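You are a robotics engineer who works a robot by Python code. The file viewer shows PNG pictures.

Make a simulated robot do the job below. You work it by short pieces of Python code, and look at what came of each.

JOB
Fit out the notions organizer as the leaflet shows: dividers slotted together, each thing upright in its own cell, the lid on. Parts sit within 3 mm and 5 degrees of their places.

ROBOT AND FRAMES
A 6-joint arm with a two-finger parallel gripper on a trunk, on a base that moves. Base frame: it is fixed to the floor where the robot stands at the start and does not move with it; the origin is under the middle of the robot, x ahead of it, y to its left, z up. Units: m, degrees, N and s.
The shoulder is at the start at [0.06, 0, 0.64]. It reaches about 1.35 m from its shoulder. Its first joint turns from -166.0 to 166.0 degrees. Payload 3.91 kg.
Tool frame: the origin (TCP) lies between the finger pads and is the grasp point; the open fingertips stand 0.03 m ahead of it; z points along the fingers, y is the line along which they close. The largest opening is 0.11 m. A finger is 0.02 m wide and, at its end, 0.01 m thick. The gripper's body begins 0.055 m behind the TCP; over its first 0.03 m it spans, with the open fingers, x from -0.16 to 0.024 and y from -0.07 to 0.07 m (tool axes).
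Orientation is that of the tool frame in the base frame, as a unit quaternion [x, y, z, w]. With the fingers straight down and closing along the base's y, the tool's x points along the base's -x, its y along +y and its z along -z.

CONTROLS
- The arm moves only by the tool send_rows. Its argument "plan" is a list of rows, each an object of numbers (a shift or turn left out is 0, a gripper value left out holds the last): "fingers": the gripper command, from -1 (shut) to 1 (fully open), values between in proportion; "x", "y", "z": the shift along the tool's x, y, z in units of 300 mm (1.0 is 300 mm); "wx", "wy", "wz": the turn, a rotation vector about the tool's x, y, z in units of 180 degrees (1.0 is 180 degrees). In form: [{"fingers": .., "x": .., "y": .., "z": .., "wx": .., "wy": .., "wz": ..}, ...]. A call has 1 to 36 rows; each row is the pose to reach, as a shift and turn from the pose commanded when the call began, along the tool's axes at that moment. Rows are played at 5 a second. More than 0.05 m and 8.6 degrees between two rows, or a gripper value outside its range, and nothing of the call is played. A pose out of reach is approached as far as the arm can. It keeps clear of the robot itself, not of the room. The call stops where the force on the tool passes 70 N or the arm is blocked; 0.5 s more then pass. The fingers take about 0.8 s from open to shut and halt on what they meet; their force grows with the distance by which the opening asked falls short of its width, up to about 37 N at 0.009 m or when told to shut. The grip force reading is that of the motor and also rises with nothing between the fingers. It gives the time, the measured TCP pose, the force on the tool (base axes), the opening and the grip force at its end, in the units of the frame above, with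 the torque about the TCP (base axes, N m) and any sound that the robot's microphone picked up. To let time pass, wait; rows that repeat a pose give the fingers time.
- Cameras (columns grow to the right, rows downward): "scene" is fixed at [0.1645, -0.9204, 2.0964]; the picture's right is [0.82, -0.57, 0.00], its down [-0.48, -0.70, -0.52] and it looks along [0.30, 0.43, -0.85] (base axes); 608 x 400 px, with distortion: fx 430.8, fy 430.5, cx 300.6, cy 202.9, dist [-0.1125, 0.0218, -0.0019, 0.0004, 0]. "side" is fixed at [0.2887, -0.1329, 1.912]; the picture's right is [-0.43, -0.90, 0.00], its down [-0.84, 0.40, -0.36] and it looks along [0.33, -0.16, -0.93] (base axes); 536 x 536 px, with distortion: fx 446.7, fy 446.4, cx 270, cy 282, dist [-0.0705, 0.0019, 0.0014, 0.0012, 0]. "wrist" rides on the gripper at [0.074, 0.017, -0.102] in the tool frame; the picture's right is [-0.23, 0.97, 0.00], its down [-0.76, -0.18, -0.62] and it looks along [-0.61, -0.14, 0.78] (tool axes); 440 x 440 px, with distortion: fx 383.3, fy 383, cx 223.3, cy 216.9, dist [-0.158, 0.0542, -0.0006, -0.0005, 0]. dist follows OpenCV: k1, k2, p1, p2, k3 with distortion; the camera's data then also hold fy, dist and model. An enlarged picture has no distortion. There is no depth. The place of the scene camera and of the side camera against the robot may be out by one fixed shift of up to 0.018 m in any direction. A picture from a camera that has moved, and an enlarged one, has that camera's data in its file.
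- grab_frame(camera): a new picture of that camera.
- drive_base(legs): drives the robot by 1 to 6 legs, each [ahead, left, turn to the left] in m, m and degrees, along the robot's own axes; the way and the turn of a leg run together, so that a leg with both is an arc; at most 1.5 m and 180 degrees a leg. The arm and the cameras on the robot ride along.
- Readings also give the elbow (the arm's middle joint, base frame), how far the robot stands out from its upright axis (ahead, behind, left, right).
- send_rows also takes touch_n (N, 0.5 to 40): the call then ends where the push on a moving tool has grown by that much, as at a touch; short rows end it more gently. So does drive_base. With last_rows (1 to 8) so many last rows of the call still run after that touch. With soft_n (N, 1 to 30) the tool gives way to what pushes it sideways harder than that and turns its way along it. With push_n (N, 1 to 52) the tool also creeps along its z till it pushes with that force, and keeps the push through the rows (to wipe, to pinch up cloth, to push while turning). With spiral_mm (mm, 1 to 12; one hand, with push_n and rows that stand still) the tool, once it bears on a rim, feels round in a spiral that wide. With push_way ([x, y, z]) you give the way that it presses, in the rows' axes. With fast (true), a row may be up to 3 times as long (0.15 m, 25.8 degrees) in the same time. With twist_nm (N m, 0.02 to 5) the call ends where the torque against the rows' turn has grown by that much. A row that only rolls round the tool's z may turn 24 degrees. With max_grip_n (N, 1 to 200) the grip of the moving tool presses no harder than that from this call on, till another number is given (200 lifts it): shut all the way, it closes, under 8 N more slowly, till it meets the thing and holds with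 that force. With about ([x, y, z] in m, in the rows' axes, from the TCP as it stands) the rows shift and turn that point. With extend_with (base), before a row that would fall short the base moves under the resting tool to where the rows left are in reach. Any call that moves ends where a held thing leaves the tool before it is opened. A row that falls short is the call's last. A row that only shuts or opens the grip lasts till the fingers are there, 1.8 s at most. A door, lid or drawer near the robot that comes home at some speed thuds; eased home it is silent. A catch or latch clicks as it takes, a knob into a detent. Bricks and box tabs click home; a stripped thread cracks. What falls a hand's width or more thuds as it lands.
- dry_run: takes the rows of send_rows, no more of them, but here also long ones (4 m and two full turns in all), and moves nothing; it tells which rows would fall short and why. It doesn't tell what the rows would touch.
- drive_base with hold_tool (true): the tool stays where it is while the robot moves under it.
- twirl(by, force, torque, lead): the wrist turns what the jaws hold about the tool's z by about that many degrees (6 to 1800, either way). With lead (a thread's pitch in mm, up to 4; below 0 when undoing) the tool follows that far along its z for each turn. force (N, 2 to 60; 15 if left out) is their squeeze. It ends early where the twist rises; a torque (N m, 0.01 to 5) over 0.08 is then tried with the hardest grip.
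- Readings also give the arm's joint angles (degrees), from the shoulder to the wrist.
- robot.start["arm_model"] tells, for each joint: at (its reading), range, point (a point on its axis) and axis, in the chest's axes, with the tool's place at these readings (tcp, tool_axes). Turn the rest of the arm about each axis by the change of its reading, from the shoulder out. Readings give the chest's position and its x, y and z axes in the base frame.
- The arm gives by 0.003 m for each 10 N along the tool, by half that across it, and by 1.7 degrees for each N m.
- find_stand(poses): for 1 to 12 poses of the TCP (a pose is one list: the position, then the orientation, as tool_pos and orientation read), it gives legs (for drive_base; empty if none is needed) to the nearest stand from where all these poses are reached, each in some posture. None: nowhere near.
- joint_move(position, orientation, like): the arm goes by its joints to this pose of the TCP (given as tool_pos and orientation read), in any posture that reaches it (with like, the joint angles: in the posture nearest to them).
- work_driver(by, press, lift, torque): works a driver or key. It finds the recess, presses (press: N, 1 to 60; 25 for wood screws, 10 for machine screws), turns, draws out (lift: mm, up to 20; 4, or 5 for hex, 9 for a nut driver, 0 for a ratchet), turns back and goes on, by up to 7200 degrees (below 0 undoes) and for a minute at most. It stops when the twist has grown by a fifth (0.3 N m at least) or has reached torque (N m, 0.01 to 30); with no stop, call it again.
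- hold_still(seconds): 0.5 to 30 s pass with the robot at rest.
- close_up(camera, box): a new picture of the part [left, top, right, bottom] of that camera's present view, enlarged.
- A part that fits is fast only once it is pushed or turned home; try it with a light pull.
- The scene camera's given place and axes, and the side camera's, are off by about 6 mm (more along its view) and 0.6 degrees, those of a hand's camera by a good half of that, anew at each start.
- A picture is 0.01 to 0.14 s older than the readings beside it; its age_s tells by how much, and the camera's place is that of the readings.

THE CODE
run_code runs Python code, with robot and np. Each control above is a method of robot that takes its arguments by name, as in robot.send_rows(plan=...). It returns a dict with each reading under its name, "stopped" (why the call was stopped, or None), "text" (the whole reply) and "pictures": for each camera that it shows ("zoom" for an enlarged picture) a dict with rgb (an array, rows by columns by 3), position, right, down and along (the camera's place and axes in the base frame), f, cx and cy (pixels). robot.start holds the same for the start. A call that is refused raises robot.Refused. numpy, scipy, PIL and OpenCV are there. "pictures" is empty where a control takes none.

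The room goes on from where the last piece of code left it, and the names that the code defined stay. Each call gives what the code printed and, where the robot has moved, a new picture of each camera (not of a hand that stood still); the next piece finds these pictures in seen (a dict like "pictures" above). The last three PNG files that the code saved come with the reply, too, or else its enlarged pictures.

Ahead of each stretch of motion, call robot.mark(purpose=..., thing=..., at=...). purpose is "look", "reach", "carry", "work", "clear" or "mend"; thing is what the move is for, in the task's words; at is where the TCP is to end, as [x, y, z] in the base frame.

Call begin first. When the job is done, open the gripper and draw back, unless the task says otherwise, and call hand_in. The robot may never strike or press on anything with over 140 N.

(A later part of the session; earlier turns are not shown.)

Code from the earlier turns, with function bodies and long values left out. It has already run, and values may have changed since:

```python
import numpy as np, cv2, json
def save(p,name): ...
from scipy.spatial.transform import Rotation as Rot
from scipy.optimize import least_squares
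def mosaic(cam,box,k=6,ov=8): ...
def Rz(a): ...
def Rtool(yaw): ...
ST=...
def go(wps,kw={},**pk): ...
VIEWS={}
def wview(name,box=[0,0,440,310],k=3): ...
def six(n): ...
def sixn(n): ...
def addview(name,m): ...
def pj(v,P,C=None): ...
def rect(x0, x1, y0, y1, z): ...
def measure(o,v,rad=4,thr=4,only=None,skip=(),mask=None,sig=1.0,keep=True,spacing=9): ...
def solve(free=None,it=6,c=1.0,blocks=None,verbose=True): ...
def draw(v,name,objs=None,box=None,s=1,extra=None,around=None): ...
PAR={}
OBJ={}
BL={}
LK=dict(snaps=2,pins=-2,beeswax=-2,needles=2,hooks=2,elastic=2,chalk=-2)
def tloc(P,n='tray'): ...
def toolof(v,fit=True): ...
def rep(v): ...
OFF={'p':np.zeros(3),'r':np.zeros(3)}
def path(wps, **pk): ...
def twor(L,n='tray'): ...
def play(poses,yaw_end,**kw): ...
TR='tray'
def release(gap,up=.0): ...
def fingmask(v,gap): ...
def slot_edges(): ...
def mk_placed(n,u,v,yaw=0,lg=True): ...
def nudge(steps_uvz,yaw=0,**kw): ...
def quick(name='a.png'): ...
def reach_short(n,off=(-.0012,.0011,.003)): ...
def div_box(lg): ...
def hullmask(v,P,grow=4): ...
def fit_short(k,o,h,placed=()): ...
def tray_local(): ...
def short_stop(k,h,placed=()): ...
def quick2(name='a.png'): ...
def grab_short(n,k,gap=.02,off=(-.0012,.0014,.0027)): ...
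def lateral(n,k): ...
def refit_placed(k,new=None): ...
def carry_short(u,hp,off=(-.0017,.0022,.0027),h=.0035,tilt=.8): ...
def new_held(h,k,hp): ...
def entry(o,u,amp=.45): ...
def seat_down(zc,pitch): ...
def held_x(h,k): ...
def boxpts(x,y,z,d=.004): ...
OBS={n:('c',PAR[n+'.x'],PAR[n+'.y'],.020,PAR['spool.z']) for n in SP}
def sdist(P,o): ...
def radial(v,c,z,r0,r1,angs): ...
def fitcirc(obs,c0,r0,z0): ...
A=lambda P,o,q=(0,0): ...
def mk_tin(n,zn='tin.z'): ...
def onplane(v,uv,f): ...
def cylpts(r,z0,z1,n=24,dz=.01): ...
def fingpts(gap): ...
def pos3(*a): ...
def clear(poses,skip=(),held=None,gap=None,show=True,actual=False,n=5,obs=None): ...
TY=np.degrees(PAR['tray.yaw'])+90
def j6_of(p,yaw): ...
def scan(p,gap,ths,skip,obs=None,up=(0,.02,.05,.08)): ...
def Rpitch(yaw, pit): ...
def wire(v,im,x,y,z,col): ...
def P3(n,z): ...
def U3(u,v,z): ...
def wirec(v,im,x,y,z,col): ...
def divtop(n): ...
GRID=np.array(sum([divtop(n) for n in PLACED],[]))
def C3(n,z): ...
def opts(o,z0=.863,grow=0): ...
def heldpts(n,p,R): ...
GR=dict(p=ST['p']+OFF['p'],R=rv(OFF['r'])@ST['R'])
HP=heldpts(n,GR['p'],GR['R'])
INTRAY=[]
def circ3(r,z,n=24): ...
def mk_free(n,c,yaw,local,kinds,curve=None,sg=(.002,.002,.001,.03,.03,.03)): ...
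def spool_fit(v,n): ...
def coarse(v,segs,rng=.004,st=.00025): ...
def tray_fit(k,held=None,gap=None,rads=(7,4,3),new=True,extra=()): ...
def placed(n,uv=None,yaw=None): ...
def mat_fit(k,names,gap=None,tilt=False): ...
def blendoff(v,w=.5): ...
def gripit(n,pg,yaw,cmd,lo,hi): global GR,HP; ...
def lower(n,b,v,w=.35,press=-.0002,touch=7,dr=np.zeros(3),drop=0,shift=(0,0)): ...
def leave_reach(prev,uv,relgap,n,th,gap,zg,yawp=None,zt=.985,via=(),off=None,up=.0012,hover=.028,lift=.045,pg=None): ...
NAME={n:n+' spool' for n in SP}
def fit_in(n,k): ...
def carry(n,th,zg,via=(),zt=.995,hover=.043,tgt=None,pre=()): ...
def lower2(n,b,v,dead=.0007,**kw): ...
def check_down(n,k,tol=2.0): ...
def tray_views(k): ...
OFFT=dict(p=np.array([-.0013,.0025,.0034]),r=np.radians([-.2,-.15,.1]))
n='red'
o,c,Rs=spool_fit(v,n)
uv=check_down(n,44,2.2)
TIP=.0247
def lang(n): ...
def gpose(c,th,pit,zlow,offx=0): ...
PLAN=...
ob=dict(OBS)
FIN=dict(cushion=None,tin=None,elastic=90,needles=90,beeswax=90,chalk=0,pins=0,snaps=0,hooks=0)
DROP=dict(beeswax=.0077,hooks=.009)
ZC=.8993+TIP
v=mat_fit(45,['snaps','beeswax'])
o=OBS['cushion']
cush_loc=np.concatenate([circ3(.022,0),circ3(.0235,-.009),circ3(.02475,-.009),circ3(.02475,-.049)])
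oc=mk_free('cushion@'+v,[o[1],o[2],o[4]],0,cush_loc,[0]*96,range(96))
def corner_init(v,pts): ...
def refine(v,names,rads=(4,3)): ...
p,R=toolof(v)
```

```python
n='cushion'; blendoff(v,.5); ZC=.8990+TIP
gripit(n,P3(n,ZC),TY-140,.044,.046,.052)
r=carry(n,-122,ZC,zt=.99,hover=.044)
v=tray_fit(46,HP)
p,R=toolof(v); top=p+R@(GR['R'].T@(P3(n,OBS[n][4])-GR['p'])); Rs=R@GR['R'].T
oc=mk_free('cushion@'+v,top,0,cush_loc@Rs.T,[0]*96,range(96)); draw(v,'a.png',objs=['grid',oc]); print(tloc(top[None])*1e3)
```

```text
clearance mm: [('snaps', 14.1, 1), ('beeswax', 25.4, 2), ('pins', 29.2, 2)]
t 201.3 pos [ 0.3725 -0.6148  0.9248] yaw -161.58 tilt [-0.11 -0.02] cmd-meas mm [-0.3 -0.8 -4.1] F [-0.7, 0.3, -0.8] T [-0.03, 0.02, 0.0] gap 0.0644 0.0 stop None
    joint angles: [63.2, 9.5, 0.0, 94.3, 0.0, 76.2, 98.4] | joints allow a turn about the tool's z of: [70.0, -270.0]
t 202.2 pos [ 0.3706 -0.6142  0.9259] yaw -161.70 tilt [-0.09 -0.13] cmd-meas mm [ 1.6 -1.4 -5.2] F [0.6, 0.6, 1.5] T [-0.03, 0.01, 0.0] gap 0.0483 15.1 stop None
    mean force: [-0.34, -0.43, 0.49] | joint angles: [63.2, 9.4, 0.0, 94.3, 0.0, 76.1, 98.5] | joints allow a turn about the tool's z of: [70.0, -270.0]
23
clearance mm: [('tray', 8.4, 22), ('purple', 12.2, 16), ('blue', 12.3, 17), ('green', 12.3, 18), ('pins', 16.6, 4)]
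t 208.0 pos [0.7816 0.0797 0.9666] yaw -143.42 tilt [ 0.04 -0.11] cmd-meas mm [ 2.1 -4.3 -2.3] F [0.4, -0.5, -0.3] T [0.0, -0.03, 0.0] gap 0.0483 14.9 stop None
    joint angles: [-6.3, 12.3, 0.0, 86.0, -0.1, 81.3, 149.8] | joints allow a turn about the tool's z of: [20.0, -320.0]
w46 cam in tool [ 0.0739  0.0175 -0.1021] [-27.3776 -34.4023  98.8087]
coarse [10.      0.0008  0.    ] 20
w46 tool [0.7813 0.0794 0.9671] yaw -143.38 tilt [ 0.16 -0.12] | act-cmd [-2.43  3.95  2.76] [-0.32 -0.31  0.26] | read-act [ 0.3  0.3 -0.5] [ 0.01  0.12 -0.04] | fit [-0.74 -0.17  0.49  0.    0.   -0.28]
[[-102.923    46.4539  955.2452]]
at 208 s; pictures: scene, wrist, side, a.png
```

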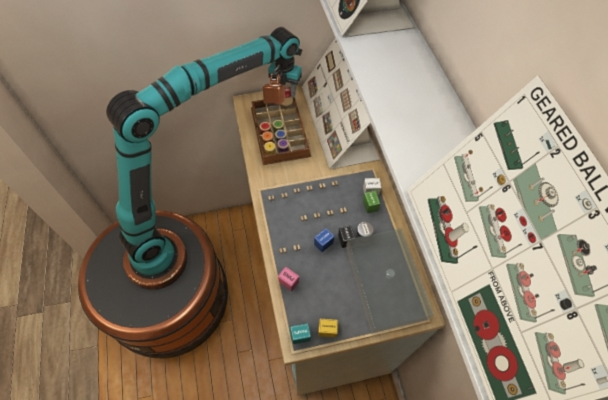

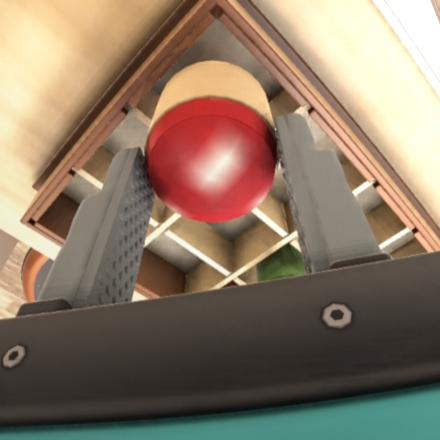

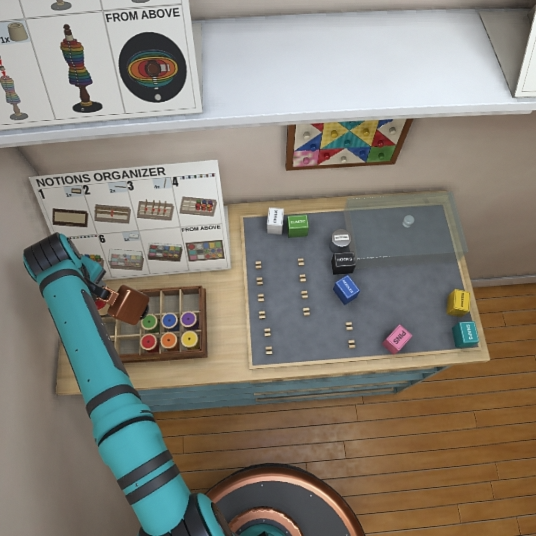

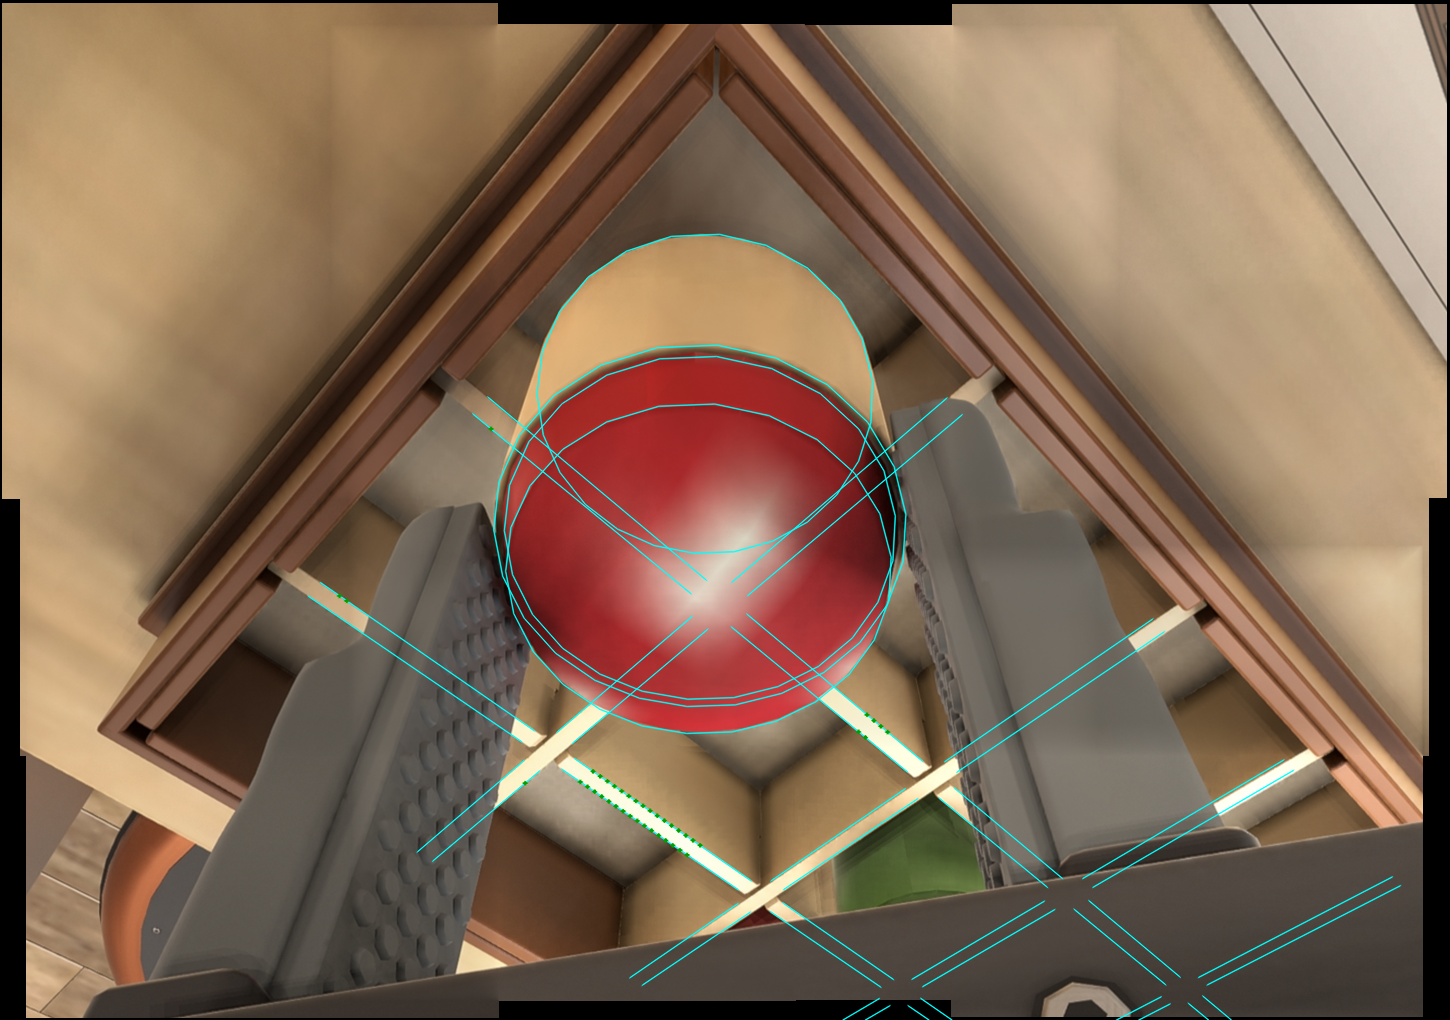

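```python
A,B,a_,b_,zt=PAR['T.A']-.0003,PAR['T.B']-.0003,PAR['T.a'],PAR['T.b'],PAR['T.z']-.0002
segs=[]
us=[-.130,-.072,-.012,.036,.084,.130]; vs=[-.076,-.030,.018,.076]
for s in(-1,1):
    for x0,x1 in zip(us[:-1],us[1:]): segs.append([[x0+.005,s*b_,zt],[x1-.005,s*b_,zt]])
    for x0,x1 in zip(vs[:-1],vs[1:]): segs.append([[s*a_,x0+.005,zt],[s*a_,x1-.005,zt]])
RIM=np.array([[twor(q,TR) for q in s] for s in segs]); RIMN=np.array([[0,-s,0] if i<5 else [-s,0,0] for s in(-1,1) for i in range(8)])@Rz(np.degrees(PAR[TR+'.yaw'])).T
OBJ['rim']=dict(fn=lambda:RIM,kinds=[0]*len(RIM),pars=[])
def tray_fit(k,held=None,gap=None,rads=(7,4,3),new=True,extra=()):
    v='w%d'%k
    if new: m=wview(v); addview(v,m)
    m=VIEWS[v]; fingmask(v,ST['last']['finger_gap'] if gap is None else gap); base=m['mask'].copy()
    for key in sixn(v+'_'): PAR[key]=0
    for key in [key for key in BL if key[1]==v]: BL.pop(key)
    sil=[i for i in range(len(RIM)) if (m['position']-RIM[i].mean(0))@RIMN[i]<-.005]   # inner edges seen as outlines
    for i,rad in enumerate((12,)+rads):
        p,R=toolof(v); mk=base.copy()
        for n in INTRAY: mk|=hullmask(v,opts(OBS[n]),rad//2+4)
        if held is not None: mk|=hullmask(v,p+held@R.T,rad//2+10)
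        m['mask']=mk
        if i==0: coarse(v,np.concatenate([GRID,RIM[sil]]),.003); continue
        measure('grid',v,rad=rad,thr=2)
        if sil: measure('rim',v,rad=rad,thr=2,only=sil)
        m['mask']=base
        for n,kw in extra: measure(n,v,rad=rad,**kw)
        solve(free=[v+'_%d'%j for j in(0,1,2,5)],verbose=False)
    m['mask']=base; rep(v); return v
v=tray_fit(46,HP,new=False)
p,R=toolof(v); top=p+R@(GR['R'].T@(P3(n,OBS[n][4])-GR['p'])); Rs=R@GR['R'].T
oc=mk_free('cushion@'+v,top,0,cush_loc@Rs.T,[0]*96,range(96),sg=(.002,.002,.0004,.005,.005,.005))
d=VIEWS[v]['position']-top; a0=np.arctan2(d[1],d[0]); dd=lambda i,a:abs((((i+.5)*np.pi/12-a)+np.pi)%(2*np.pi)-np.pi)
sel=[72+i for i in range(24) if dd(i,a0)<1.1]+[i for i in range(24) if dd(i,a0+np.pi)<1.0]
for rad in(5,3): measure(oc,v,rad=rad,thr=2,only=sel); solve(free=sixn(oc+'f'),verbose=False)
c,Rq=OBJ[oc]['pose'](); b=c+Rq@Rs@[0,0,-.049]; print(tloc(np.array([c,b]))*1e3)
draw(v,'a.png',objs=['grid','rim',oc])
```

```text
coarse [9.6837 0.0023 0.003 ] 75
w46 tool [0.7798 0.0765 0.9665] yaw -143.40 tilt [ 0.16 -0.12] | act-cmd [-3.95  1.03  2.24] [-0.32 -0.31  0.24] | read-act [1.8 3.2 0.1] [ 0.01  0.12 -0.02] | fit [-2.24 -3.12 -0.03  0.    0.   -0.64]
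[[-99.7362  46.2369 954.7503]
 [-99.7042  46.3318 905.7504]]
at 208 s; pictures: a.png
```

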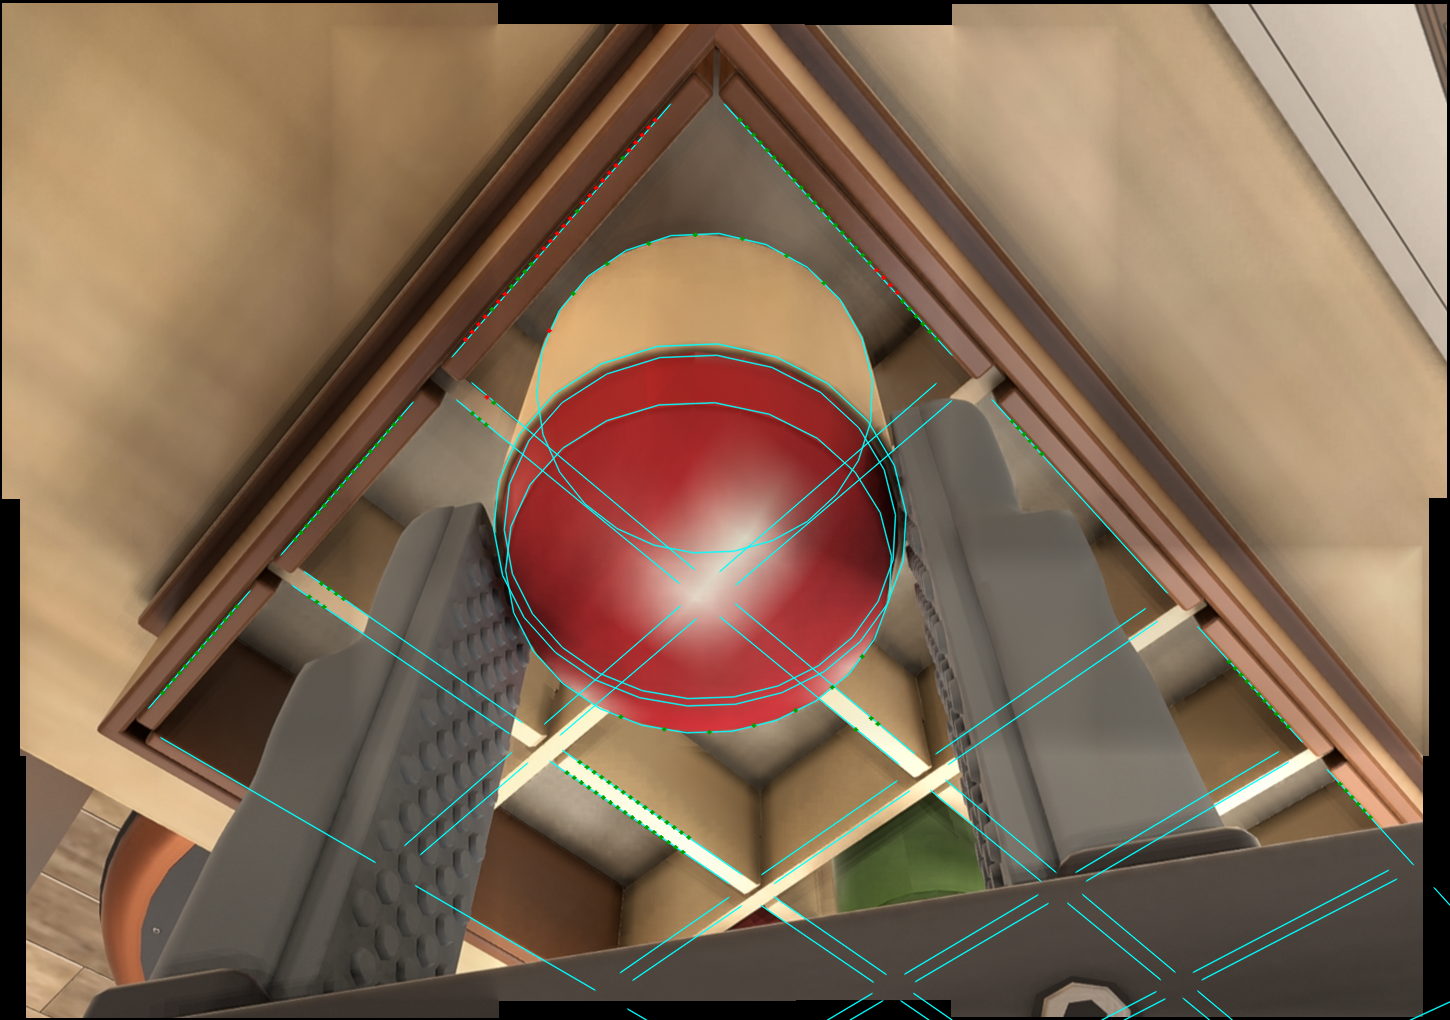

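```python
def tray_fit(k,held=None,gap=None,rads=(7,4,3),new=True,extra=(),init=None):
    v='w%d'%k
    if new: m=wview(v); addview(v,m)
    m=VIEWS[v]; fingmask(v,ST['last']['finger_gap'] if gap is None else gap); base=m['mask'].copy()
    for key in sixn(v+'_'): PAR[key]=0
    for key in [key for key in BL if key[1]==v]: BL.pop(key)
    sil=[i for i in range(len(RIM)) if (m['position']-RIM[i].mean(0))@RIMN[i]<-.005]   # inner edges seen as outlines
    for i,rad in enumerate((6,)+rads):
        p,R=toolof(v); mk=base.copy()
        for n in INTRAY: mk|=hullmask(v,opts(OBS[n]),rad//2+4)
        if held is not None: mk|=hullmask(v,p+held@R.T,rad//2+6)
        m['mask']=mk
        if i==0:
            if init is None: coarse(v,np.concatenate([GRID]+[OBJ[n]['fn']() for n,kw in extra]),.003)
            else:
                for j in range(3): PAR[v+'_%d'%j]=init[j]*1e-3
            continue
        measure('grid',v,rad=rad,thr=2)
        if sil: measure('rim',v,rad=rad,thr=2,only=sil)
        m['mask']=base
        for n,kw in extra: measure(n,v,rad=rad,**kw)
        solve(free=[v+'_%d'%j for j in(0,1,2,5)],verbose=False)
    m['mask']=base; rep(v); return v
v=tray_fit(46,HP,new=False,init=(-.74,-.17,.49))
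def cush_fit(v):
    p,R=toolof(v); top=p+R@(GR['R'].T@(P3('cushion',OBS['cushion'][4])-GR['p'])); Rs=R@GR['R'].T
    oc=mk_free('cushion@'+v,top,0,cush_loc@Rs.T,[0]*96,range(96),sg=(.002,.002,.0004,.005,.005,.005))
    for k in sixn(oc+'f'): PAR[k]=0
    d=VIEWS[v]['position']-top; a0=np.arctan2(d[1],d[0])
    sel=[72+i for i in range(24) if dd(i,a0)<1.1]+[i for i in range(24) if dd(i,a0+np.pi)<1.0]
    for rad in(5,3): measure(oc,v,rad=rad,thr=2,only=sel); solve(free=sixn(oc+'f'),verbose=False)
    c,Rq=OBJ[oc]['pose'](); b=c+Rq@Rs@[0,0,-.049]; print(tloc(np.array([c,b]))*1e3)
    draw(v,'a.png',objs=['grid','rim',oc]); return c,b
c,b=cush_fit(v)
```

```text
w46 tool [0.7809 0.0796 0.9665] yaw -143.38 tilt [ 0.16 -0.12] | act-cmd [-2.78  4.13  2.16] [-0.32 -0.31  0.26] | read-act [0.7 0.1 0.1] [ 0.01  0.12 -0.04] | fit [-1.08  0.   -0.11  0.    0.   -0.28]
[[-103.046    46.1871  954.665 ]
 [-103.0141   46.282   905.6651]]
at 208 s; pictures: a.png
```

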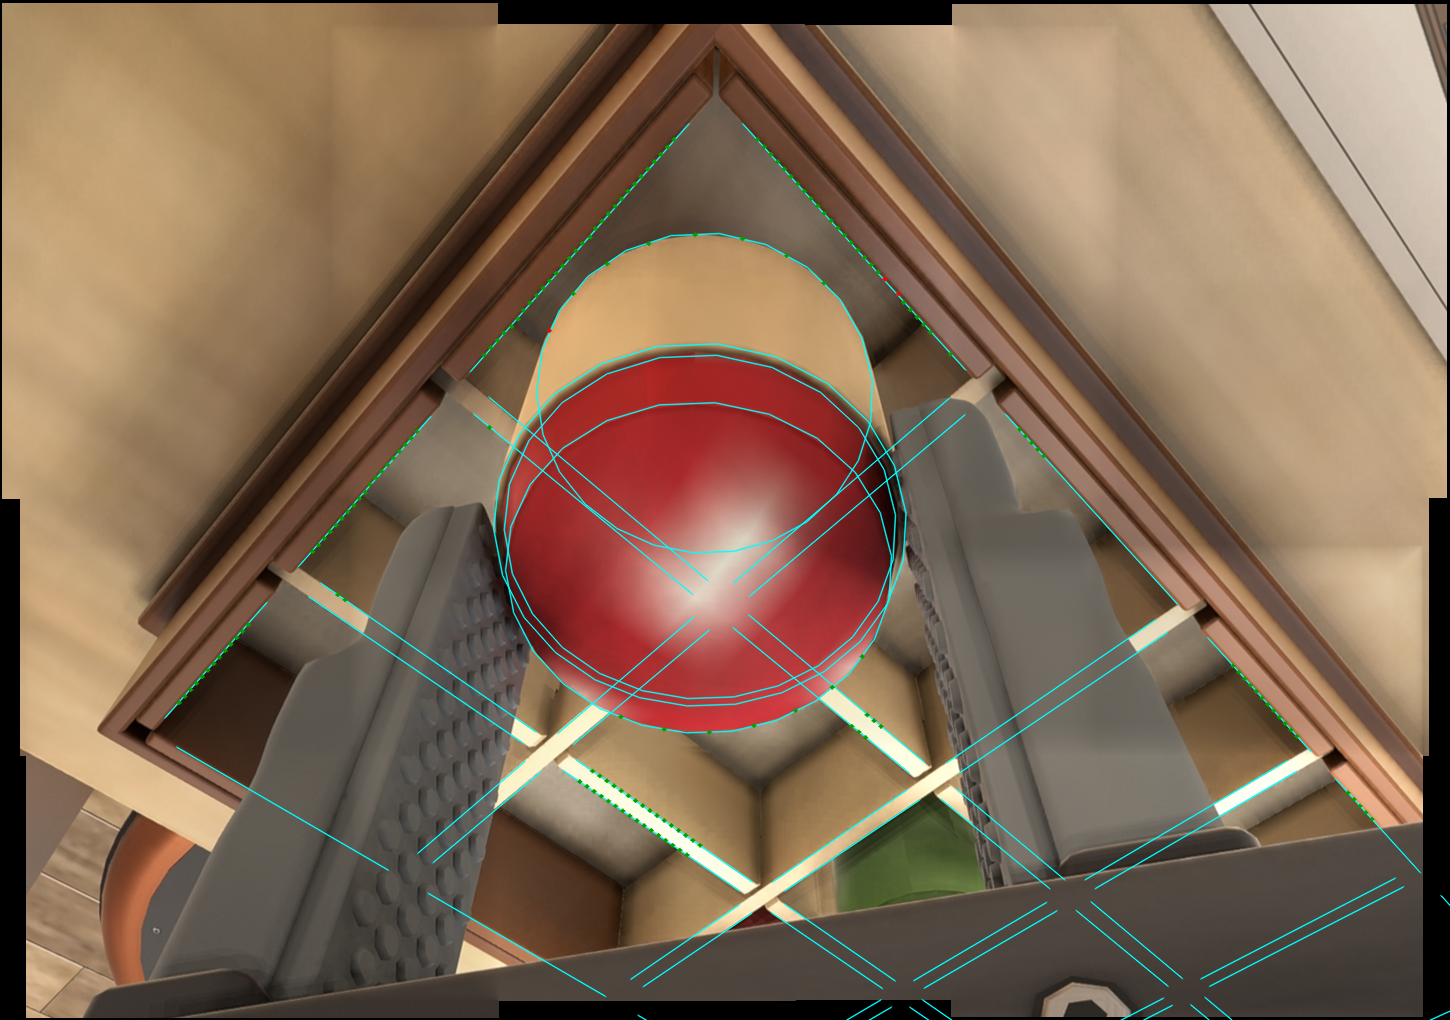

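```python
r=lower(n,b,v,w=.25,shift=(-.5,.2),press=.0003,touch=6)
v=tray_fit(47,HP); c,b=cush_fit(v)
```

```text
correction [  0.49   0.04 -43.19]
t 210.6 pos [0.7814 0.0768 0.9244] yaw -143.42 tilt [ 0.04 -0.11] cmd-meas mm [ 2.8 -1.3 -3.3] F [0.6, -0.2, 0.3] T [0.03, -0.01, 0.0] gap 0.0483 15.4 stop None
    joint angles: [-6.1, 12.8, 0.0, 89.8, -0.1, 77.0, 149.6] | joints allow a turn about the tool's z of: [20.0, -320.0]
w47 cam in tool [ 0.0751  0.0167 -0.1013] [-27.2571 -34.4895  98.7767]
coarse [10.      0.001   0.0013] 36
w47 tool [0.7821 0.0771 0.9247] yaw -143.59 tilt [0.11 0.  ] | act-cmd [-2.14  1.6   3.55] [-0.2  -0.26  0.06] | read-act [-0.7 -0.3 -0.3] [-0.11  0.07  0.17] | fit [-0.06 -1.35  1.09  0.    0.   -3.64]
[[-101.1157   48.1163  912.8204]
 [-101.2543   47.9673  863.8209]]
at 211 s; pictures: scene, wrist, side, a.png
```

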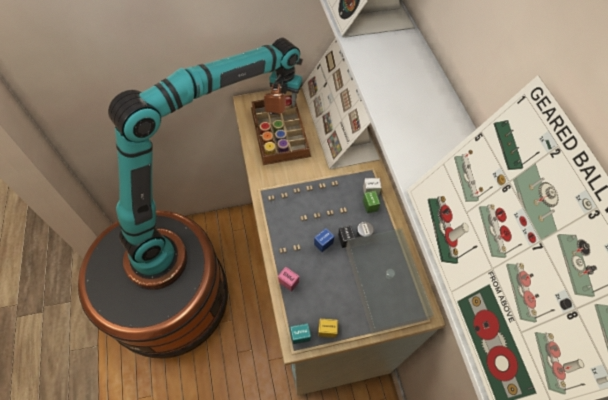

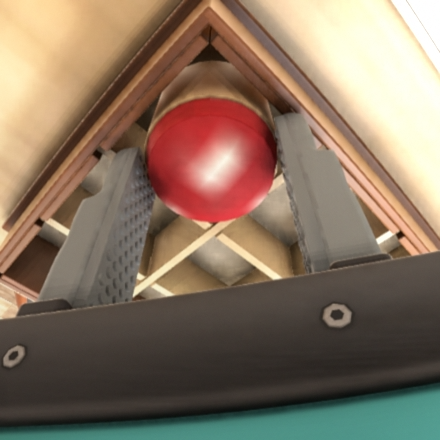

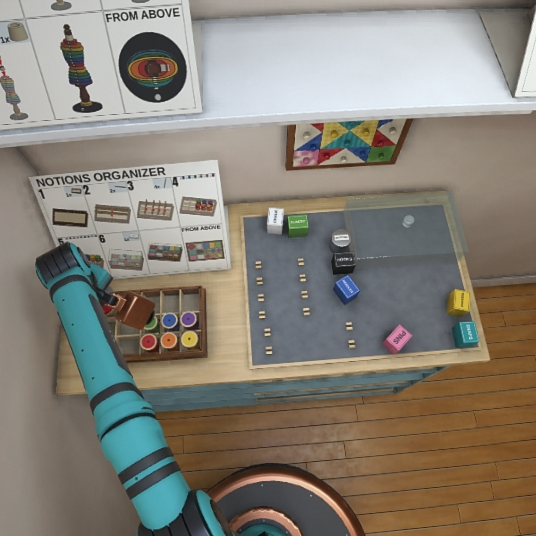

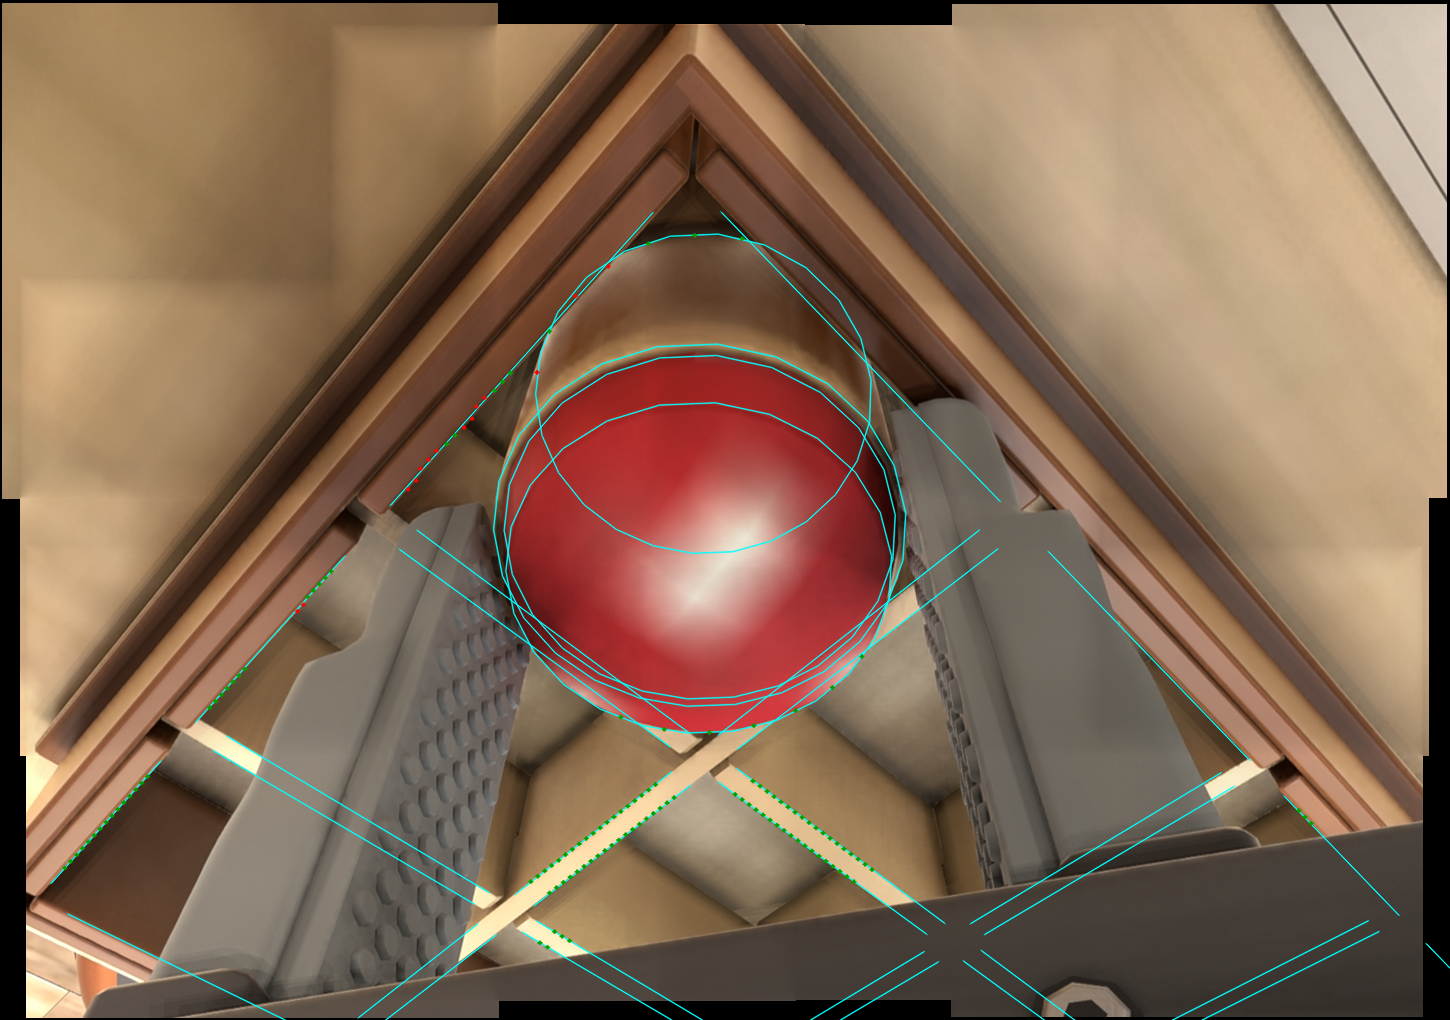

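```python
OFFMAT=(np.array([-.0010,.0014,.0034]),np.radians([-.05,-.18,.2]))
def leave_reach(prev,uv,relgap,n,th,gap,pg,pit=0,yawp=None,zt=.985,via=(),off=OFFMAT,up=.0012,hover=.028,lift=.045,minc=.002,rad=.035,dry=False):
    placed(prev,uv,yawp)
    sv=dict(OFF); g0=ST['gap']
    OFF['p'],OFF['r']=off[0].copy(),off[1].copy(); OFF['tilt']=Rtool(th+TY)@np.radians([0,pit,0])
    y0=ST['yaw']+np.degrees(OFF['r'][2]); ST['gap']=relgap
    wps=[(ST['p']+OFF['p']+[0,0,lift],y0,relgap)]+list(via)+[(np.r_[pg[:2],zt],TY+th,gap),(pg+[0,0,hover],TY+th,gap)]
    P=path(wps,rad=rad); print(len(P)); res=clear(P,skip=(prev,'tray')); ST['gap']=g0
    if dry: OFF.update(sv); return
    if res[0][1][0]<minc: OFF.update(sv); raise Exception('too near')
    if relgap!=g0:
        robot.mark(purpose='clear',thing=NAME[prev],at=[float(x) for x in ST['p']+OFF['p']+[0,0,lift]])
        play(release(relgap,up),ST['yaw'])
    robot.mark(purpose='reach',thing=NAME[n],at=[float(x) for x in pg])
    return go(wps,rad=rad)
n='elastic'; t1,t2,pit,zl,ox,w=PLAN[n]; pg,Rg=gpose(OBS[n][1:3],t1,pit,zl,ox)
r=leave_reach('cushion',(-101.2,48),.057,n,t1,.052,pg,pit,via=[(U3(290,95,.985),TY-95,.052)],up=0,minc=.008)
v=mat_fit(48,['elastic','tin','hooks'])
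p,R=toolof(v); print('err',(p-pg)*1e3,np.degrees(Rot.from_matrix(R@Rg.T).as_rotvec()))
tray_views(48); save(mosaic('side',[235,105,425,260],4),'b.png')
o=OBS['cushion']; oc=mk_free('cushionT',[o[1],o[2],o[4]],0,cush_loc,[0]*96,range(96)); draw('s48','c.png',objs=[oc])
```

```text
17
clearance mm: [('board', 9.2, 15), ('elastic', 16.8, 16), ('chalk', 29.3, 16), ('left wall', 30.8, 0), ('green', 34.8, 4)]
t 211.2 pos [0.7816 0.0764 0.924 ] yaw -143.42 tilt [ 0.04 -0.11] cmd-meas mm [ 2.6 -0.9 -2.9] F [0.1, 0.2, -0.2] T [-0.02, 0.03, 0.04] gap 0.0569 0.0 stop None
    mean force: [-0.18, -0.4, 0.03] | joint angles: [-6.1, 12.8, 0.0, 89.8, -0.1, 77.1, 149.6] | joints allow a turn about the tool's z of: [20.0, -320.0]
t 215.9 pos [ 0.7768 -0.4439  0.9556] yaw -111.32 tilt [ -4.23 -11.18] cmd-meas mm [ 1.7 -2.8 -4.2] F [-1.0, 0.3, -0.4] T [0.01, 0.01, 0.04] gap 0.052 0.0 stop None
    joint angles: [29.0, 23.8, 0.0, 71.3, -11.9, 83.0, 83.6] | joints allow a turn about the tool's z of: [80.0, -250.0]
w48 cam in tool [ 0.0742  0.0183 -0.102 ] [-27.3055 -34.4423  98.752 ]
coarse [9.9911 0.002  0.0015] 80
w48 tool [ 0.7767 -0.4451  0.9557] yaw -111.25 tilt [ -4.19 -11.07] | act-cmd [-1.76  1.64  4.28] [ 0.   -0.26  0.4 ] | read-act [ 0.1  1.2 -0.1] [-0.11  0.03 -0.07] | fit [-1.32 -1.22  0.34  0.    0.   -0.22]
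err [-0.7641  0.2426 28.8752] [ 0.0358 -0.122   0.1836]
at 216 s; pictures: scene, wrist, side, a.png, b.png, c.png
```

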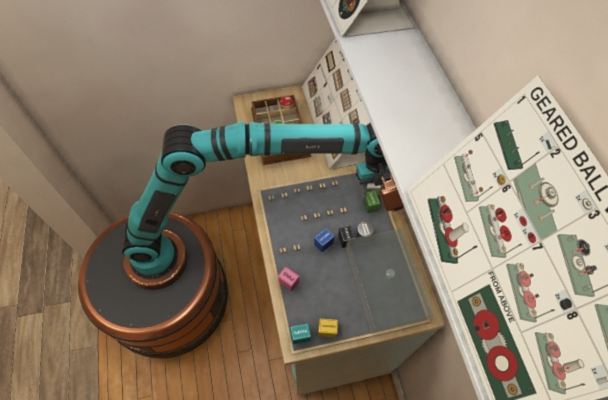

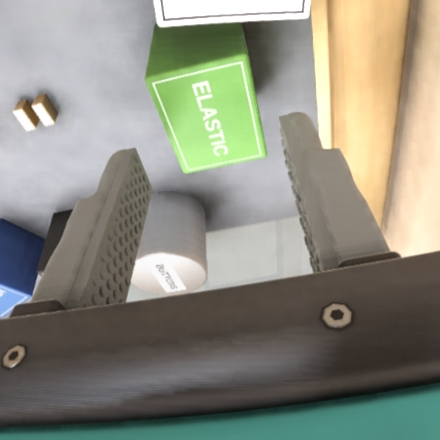

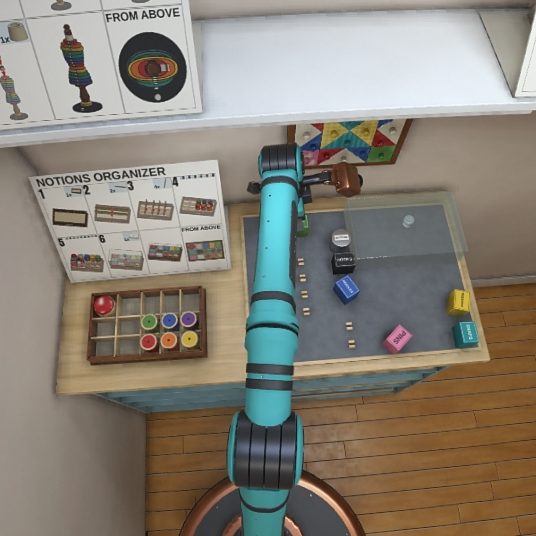

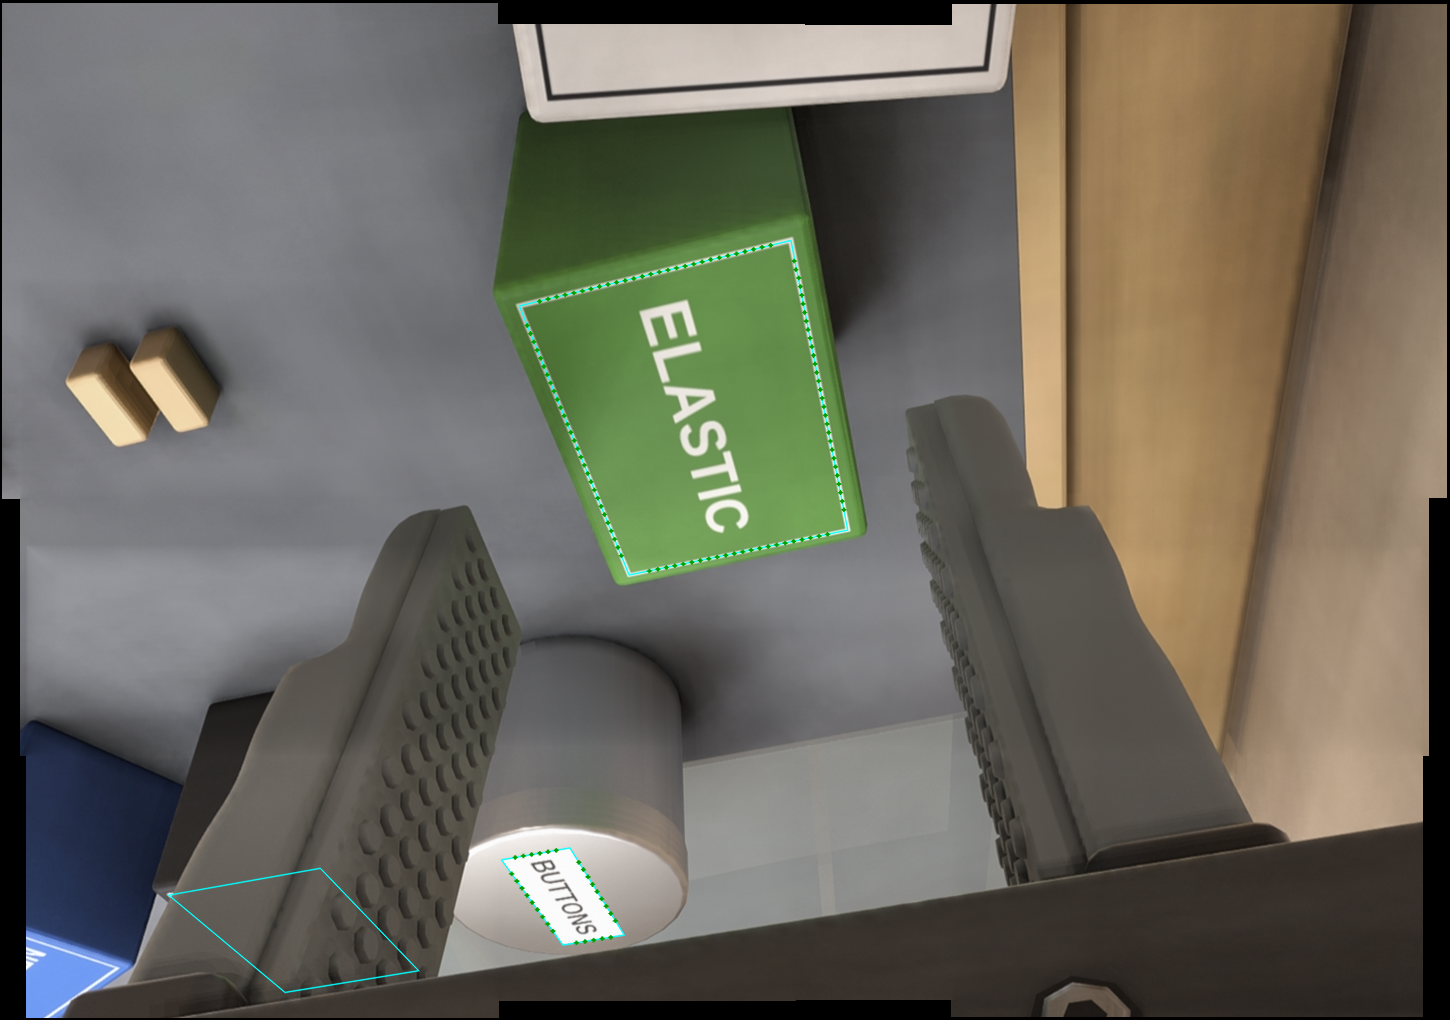

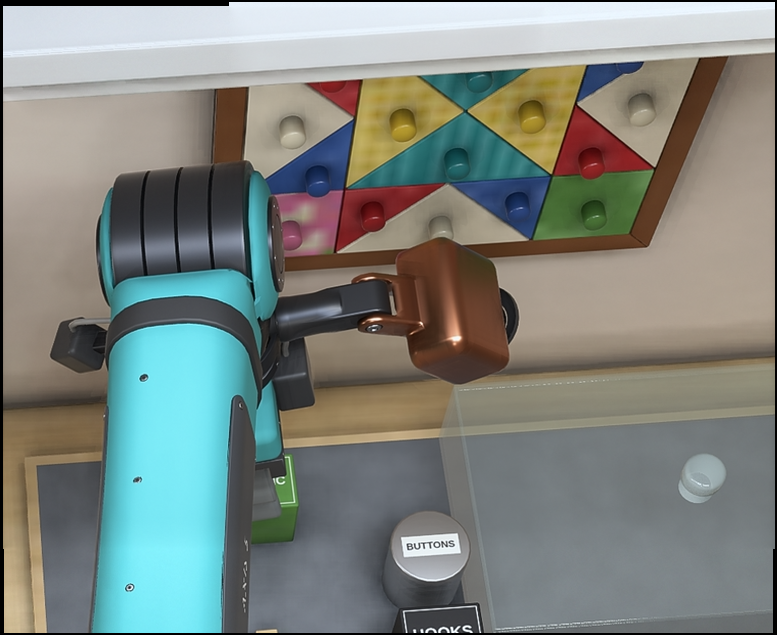

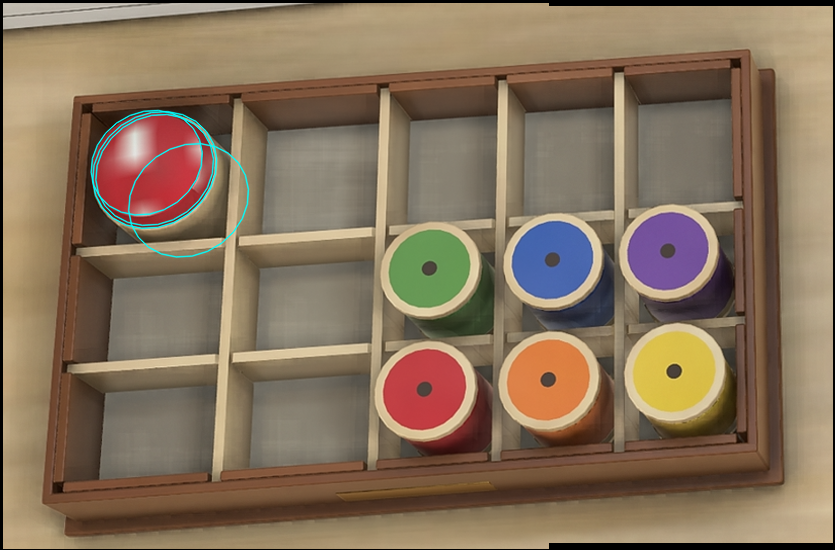

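```python
def carry(n,th,tgt,pit=0,via=(),zt=.995,hover=.043,pre=(),minc=.002,dry=False,rad=.03):
    sv=dict(OFF); OFF['p'],OFF['r']=OFFT['p'].copy(),OFFT['r'].copy(); OFF['tilt']=Rtool(th+TY)@np.radians([0,pit,0])
    y0=ST['yaw']+np.degrees(OFF['r'][2]); p0=ST['p']+OFF['p']
    wps=list(pre)+([] if pre else [(np.r_[p0[:2],zt],y0,None)])+list(via)+[(np.r_[tgt[:2],zt],TY+th,None),(tgt+[0,0,hover],TY+th,None)]
    P=path(wps,rad=rad); print(len(P)); res=clear(P,skip=(n,),held=HP)
    if dry: OFF.update(sv); return
    if res[0][1][0]<minc: OFF.update(sv); raise Exception('too near')
    robot.mark(purpose='carry',thing=NAME[n],at=[float(x) for x in tgt])
    return go(wps,rad=rad)
def box_fit(v,n,extra=()):
    o_=OBS[n]; p,R=toolof(v); top=p+R@(GR['R'].T@(P3(n,PAR['box.z'])-GR['p'])); R0=R@GR['R'].T@Rz(np.degrees(o_[3]))
    lw,lh=PAR['lab.w']/2,PAR['lab.h']/2
    loc=np.concatenate([rect(-lw,lw,-lh,lh,0),rect(-.0247,.0247,-.0187,.0187,-.0496)])
    o=mk_free(n+'@'+v,top,0,loc@R0.T,[LK[n]]*4+[0]*4,sg=(.002,.002,.001,.02,.02,.03))
    for k in sixn(o+'f'): PAR[k]=0
    S=OBJ[o]['fn'](); cam_=VIEWS[v]['position']; ctr=S[4:].reshape(-1,3).mean(0)
    near=[4+i for i in range(4) if (cam_-S[4+i].mean(0))@((S[4+i].mean(0)-ctr)/np.linalg.norm(S[4+i].mean(0)-ctr))>.02]
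    coarse_obj(v,o,[0,1,2,3])
    for rad,sel in((7,[0,1,2,3]),(4,[0,1,2,3]),(6,[0,1,2,3]+near),(3,[0,1,2,3]+near)):
        measure(o,v,rad=rad,thr=3,only=sel); solve(free=sixn(o+'f'),verbose=False)
    c,Rq=OBJ[o]['pose'](); Rb=Rq@R0; b=c+Rb@[0,0,-.05]; ya=np.degrees(np.arctan2(Rb[1,0],Rb[0,0])-PAR[TR+'.yaw']); ye=(ya-FIN[n]+90)%180-90
    print(n,'top',(tloc(c[None])[0]*1e3).round(2),'bottom',(tloc(b[None])[0]*1e3).round(2),'yaw err %.2f'%ye,'tilt',np.degrees(Rb[:2,2]).round(2),'in tool',(R.T@(c-p)*1e3).round(2),'moved',(six(o+'f')*1e3).round(1))
    draw(v,'a.png',objs=['grid','rim',o]+list(extra)); return c,b,Rb,ye
def coarse_obj(v,o,sel):
    old=[PAR[v+'_0'],PAR[v+'_1']]; coarse(v,OBJ[o]['fn']()[sel],.0015)
    PAR[o+'f0']-=PAR[v+'_0']-old[0]; PAR[o+'f1']-=PAR[v+'_1']-old[1]; PAR[v+'_0'],PAR[v+'_1']=old
blendoff(v,.5); OFF['p'][2]=.0041
gripit(n,pg,TY+t1,.033,.034,.040)
tg,_=gpose(C3(n,0),t2,pit,zl,ox)
r=carry(n,t2,tg,pit,via=[(U3(320,70,.995),TY-50,None),(U3(200,42,.995),TY-10,None)],minc=.005)
v=tray_fit(49,HP,extra=[(k,dict(thr=3)) for k in('blue','purple')]); c,b,Rb,ye=box_fit(v,n,('blue','purple'))
save(mosaic('scene',[255,70,355,165],6),'b.png')
```

```text
clearance mm: [('board', 9.1, 2), ('chalk', 21.9, 2), ('leaflet', 46.9, 2)]
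t 217.0 pos [ 0.7781 -0.4452  0.9277] yaw -111.32 tilt [ -4.23 -11.18] cmd-meas mm [ 0.8 -1.6 -5. ] F [-0.9, -0.5, -0.4] T [-0.01, 0.01, -0.01] gap 0.052 0.1 stop None
    joint angles: [29.0, 24.0, 0.0, 73.9, -12.0, 80.3, 84.2] | joints allow a turn about the tool's z of: [80.0, -250.0]
t 217.6 pos [ 0.7781 -0.4454  0.9273] yaw -111.73 tilt [ -4.34 -11.07] cmd-meas mm [ 0.8 -1.4 -4.6] F [0.5, 0.6, 0.6] T [0.03, 0.0, 0.02] gap 0.0377 18.8 stop None
    mean force: [0.22, 0.52, 0.03] | joint angles: [29.0, 24.1, 0.0, 73.8, -11.9, 80.5, 84.6] | joints allow a turn about the tool's z of: [80.0, -250.0]
16
clearance mm: [('tray', 7.3, 15), ('purple', 9.4, 15), ('board', 9.8, 0), ('chalk', 10.1, 1), ('blue', 20.2, 15)]
t 221.8 pos [ 0.7019 -0.1165  0.9694] yaw -21.80 tilt [11.03 -4.21] cmd-meas mm [ 0.9 -1.9 -3. ] F [-0.1, -0.1, 0.0] T [-0.01, 0.0, -0.03] gap 0.0377 18.5 stop None
    joint angles: [9.5, 1.5, 0.0, 99.4, -2.6, 67.4, 13.0] | joints allow a turn about the tool's z of: [160.0, -180.0]
w49 cam in tool [ 0.073   0.0181 -0.1025] [-27.2973 -34.5289  98.6656]
coarse [ 9.3095 -0.0005 -0.0007] 41
w49 tool [ 0.7035 -0.1153  0.9697] yaw -21.74 tilt [10.92 -4.27] | act-cmd [0.69 3.09 3.29] [-0.08  0.   -0.09] | read-act [-1.6 -1.2 -0.3] [ 0.07 -0.11 -0.04] | fit [ 0.74  0.73 -0.28  0.    0.   -1.26]
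coarse [10.     -0.0012  0.0005] 35
elastic top [107.05  50.46 953.47] bottom [106.76  51.02 903.48] yaw err 0.06 tilt [-0.72 -0.07] in tool [-1.5  -0.33 16.86] moved [  0.7  -0.6  -2.1  -0.1 -15.5   3.8]
at 222 s; pictures: scene, wrist, side, a.png, b.png
```

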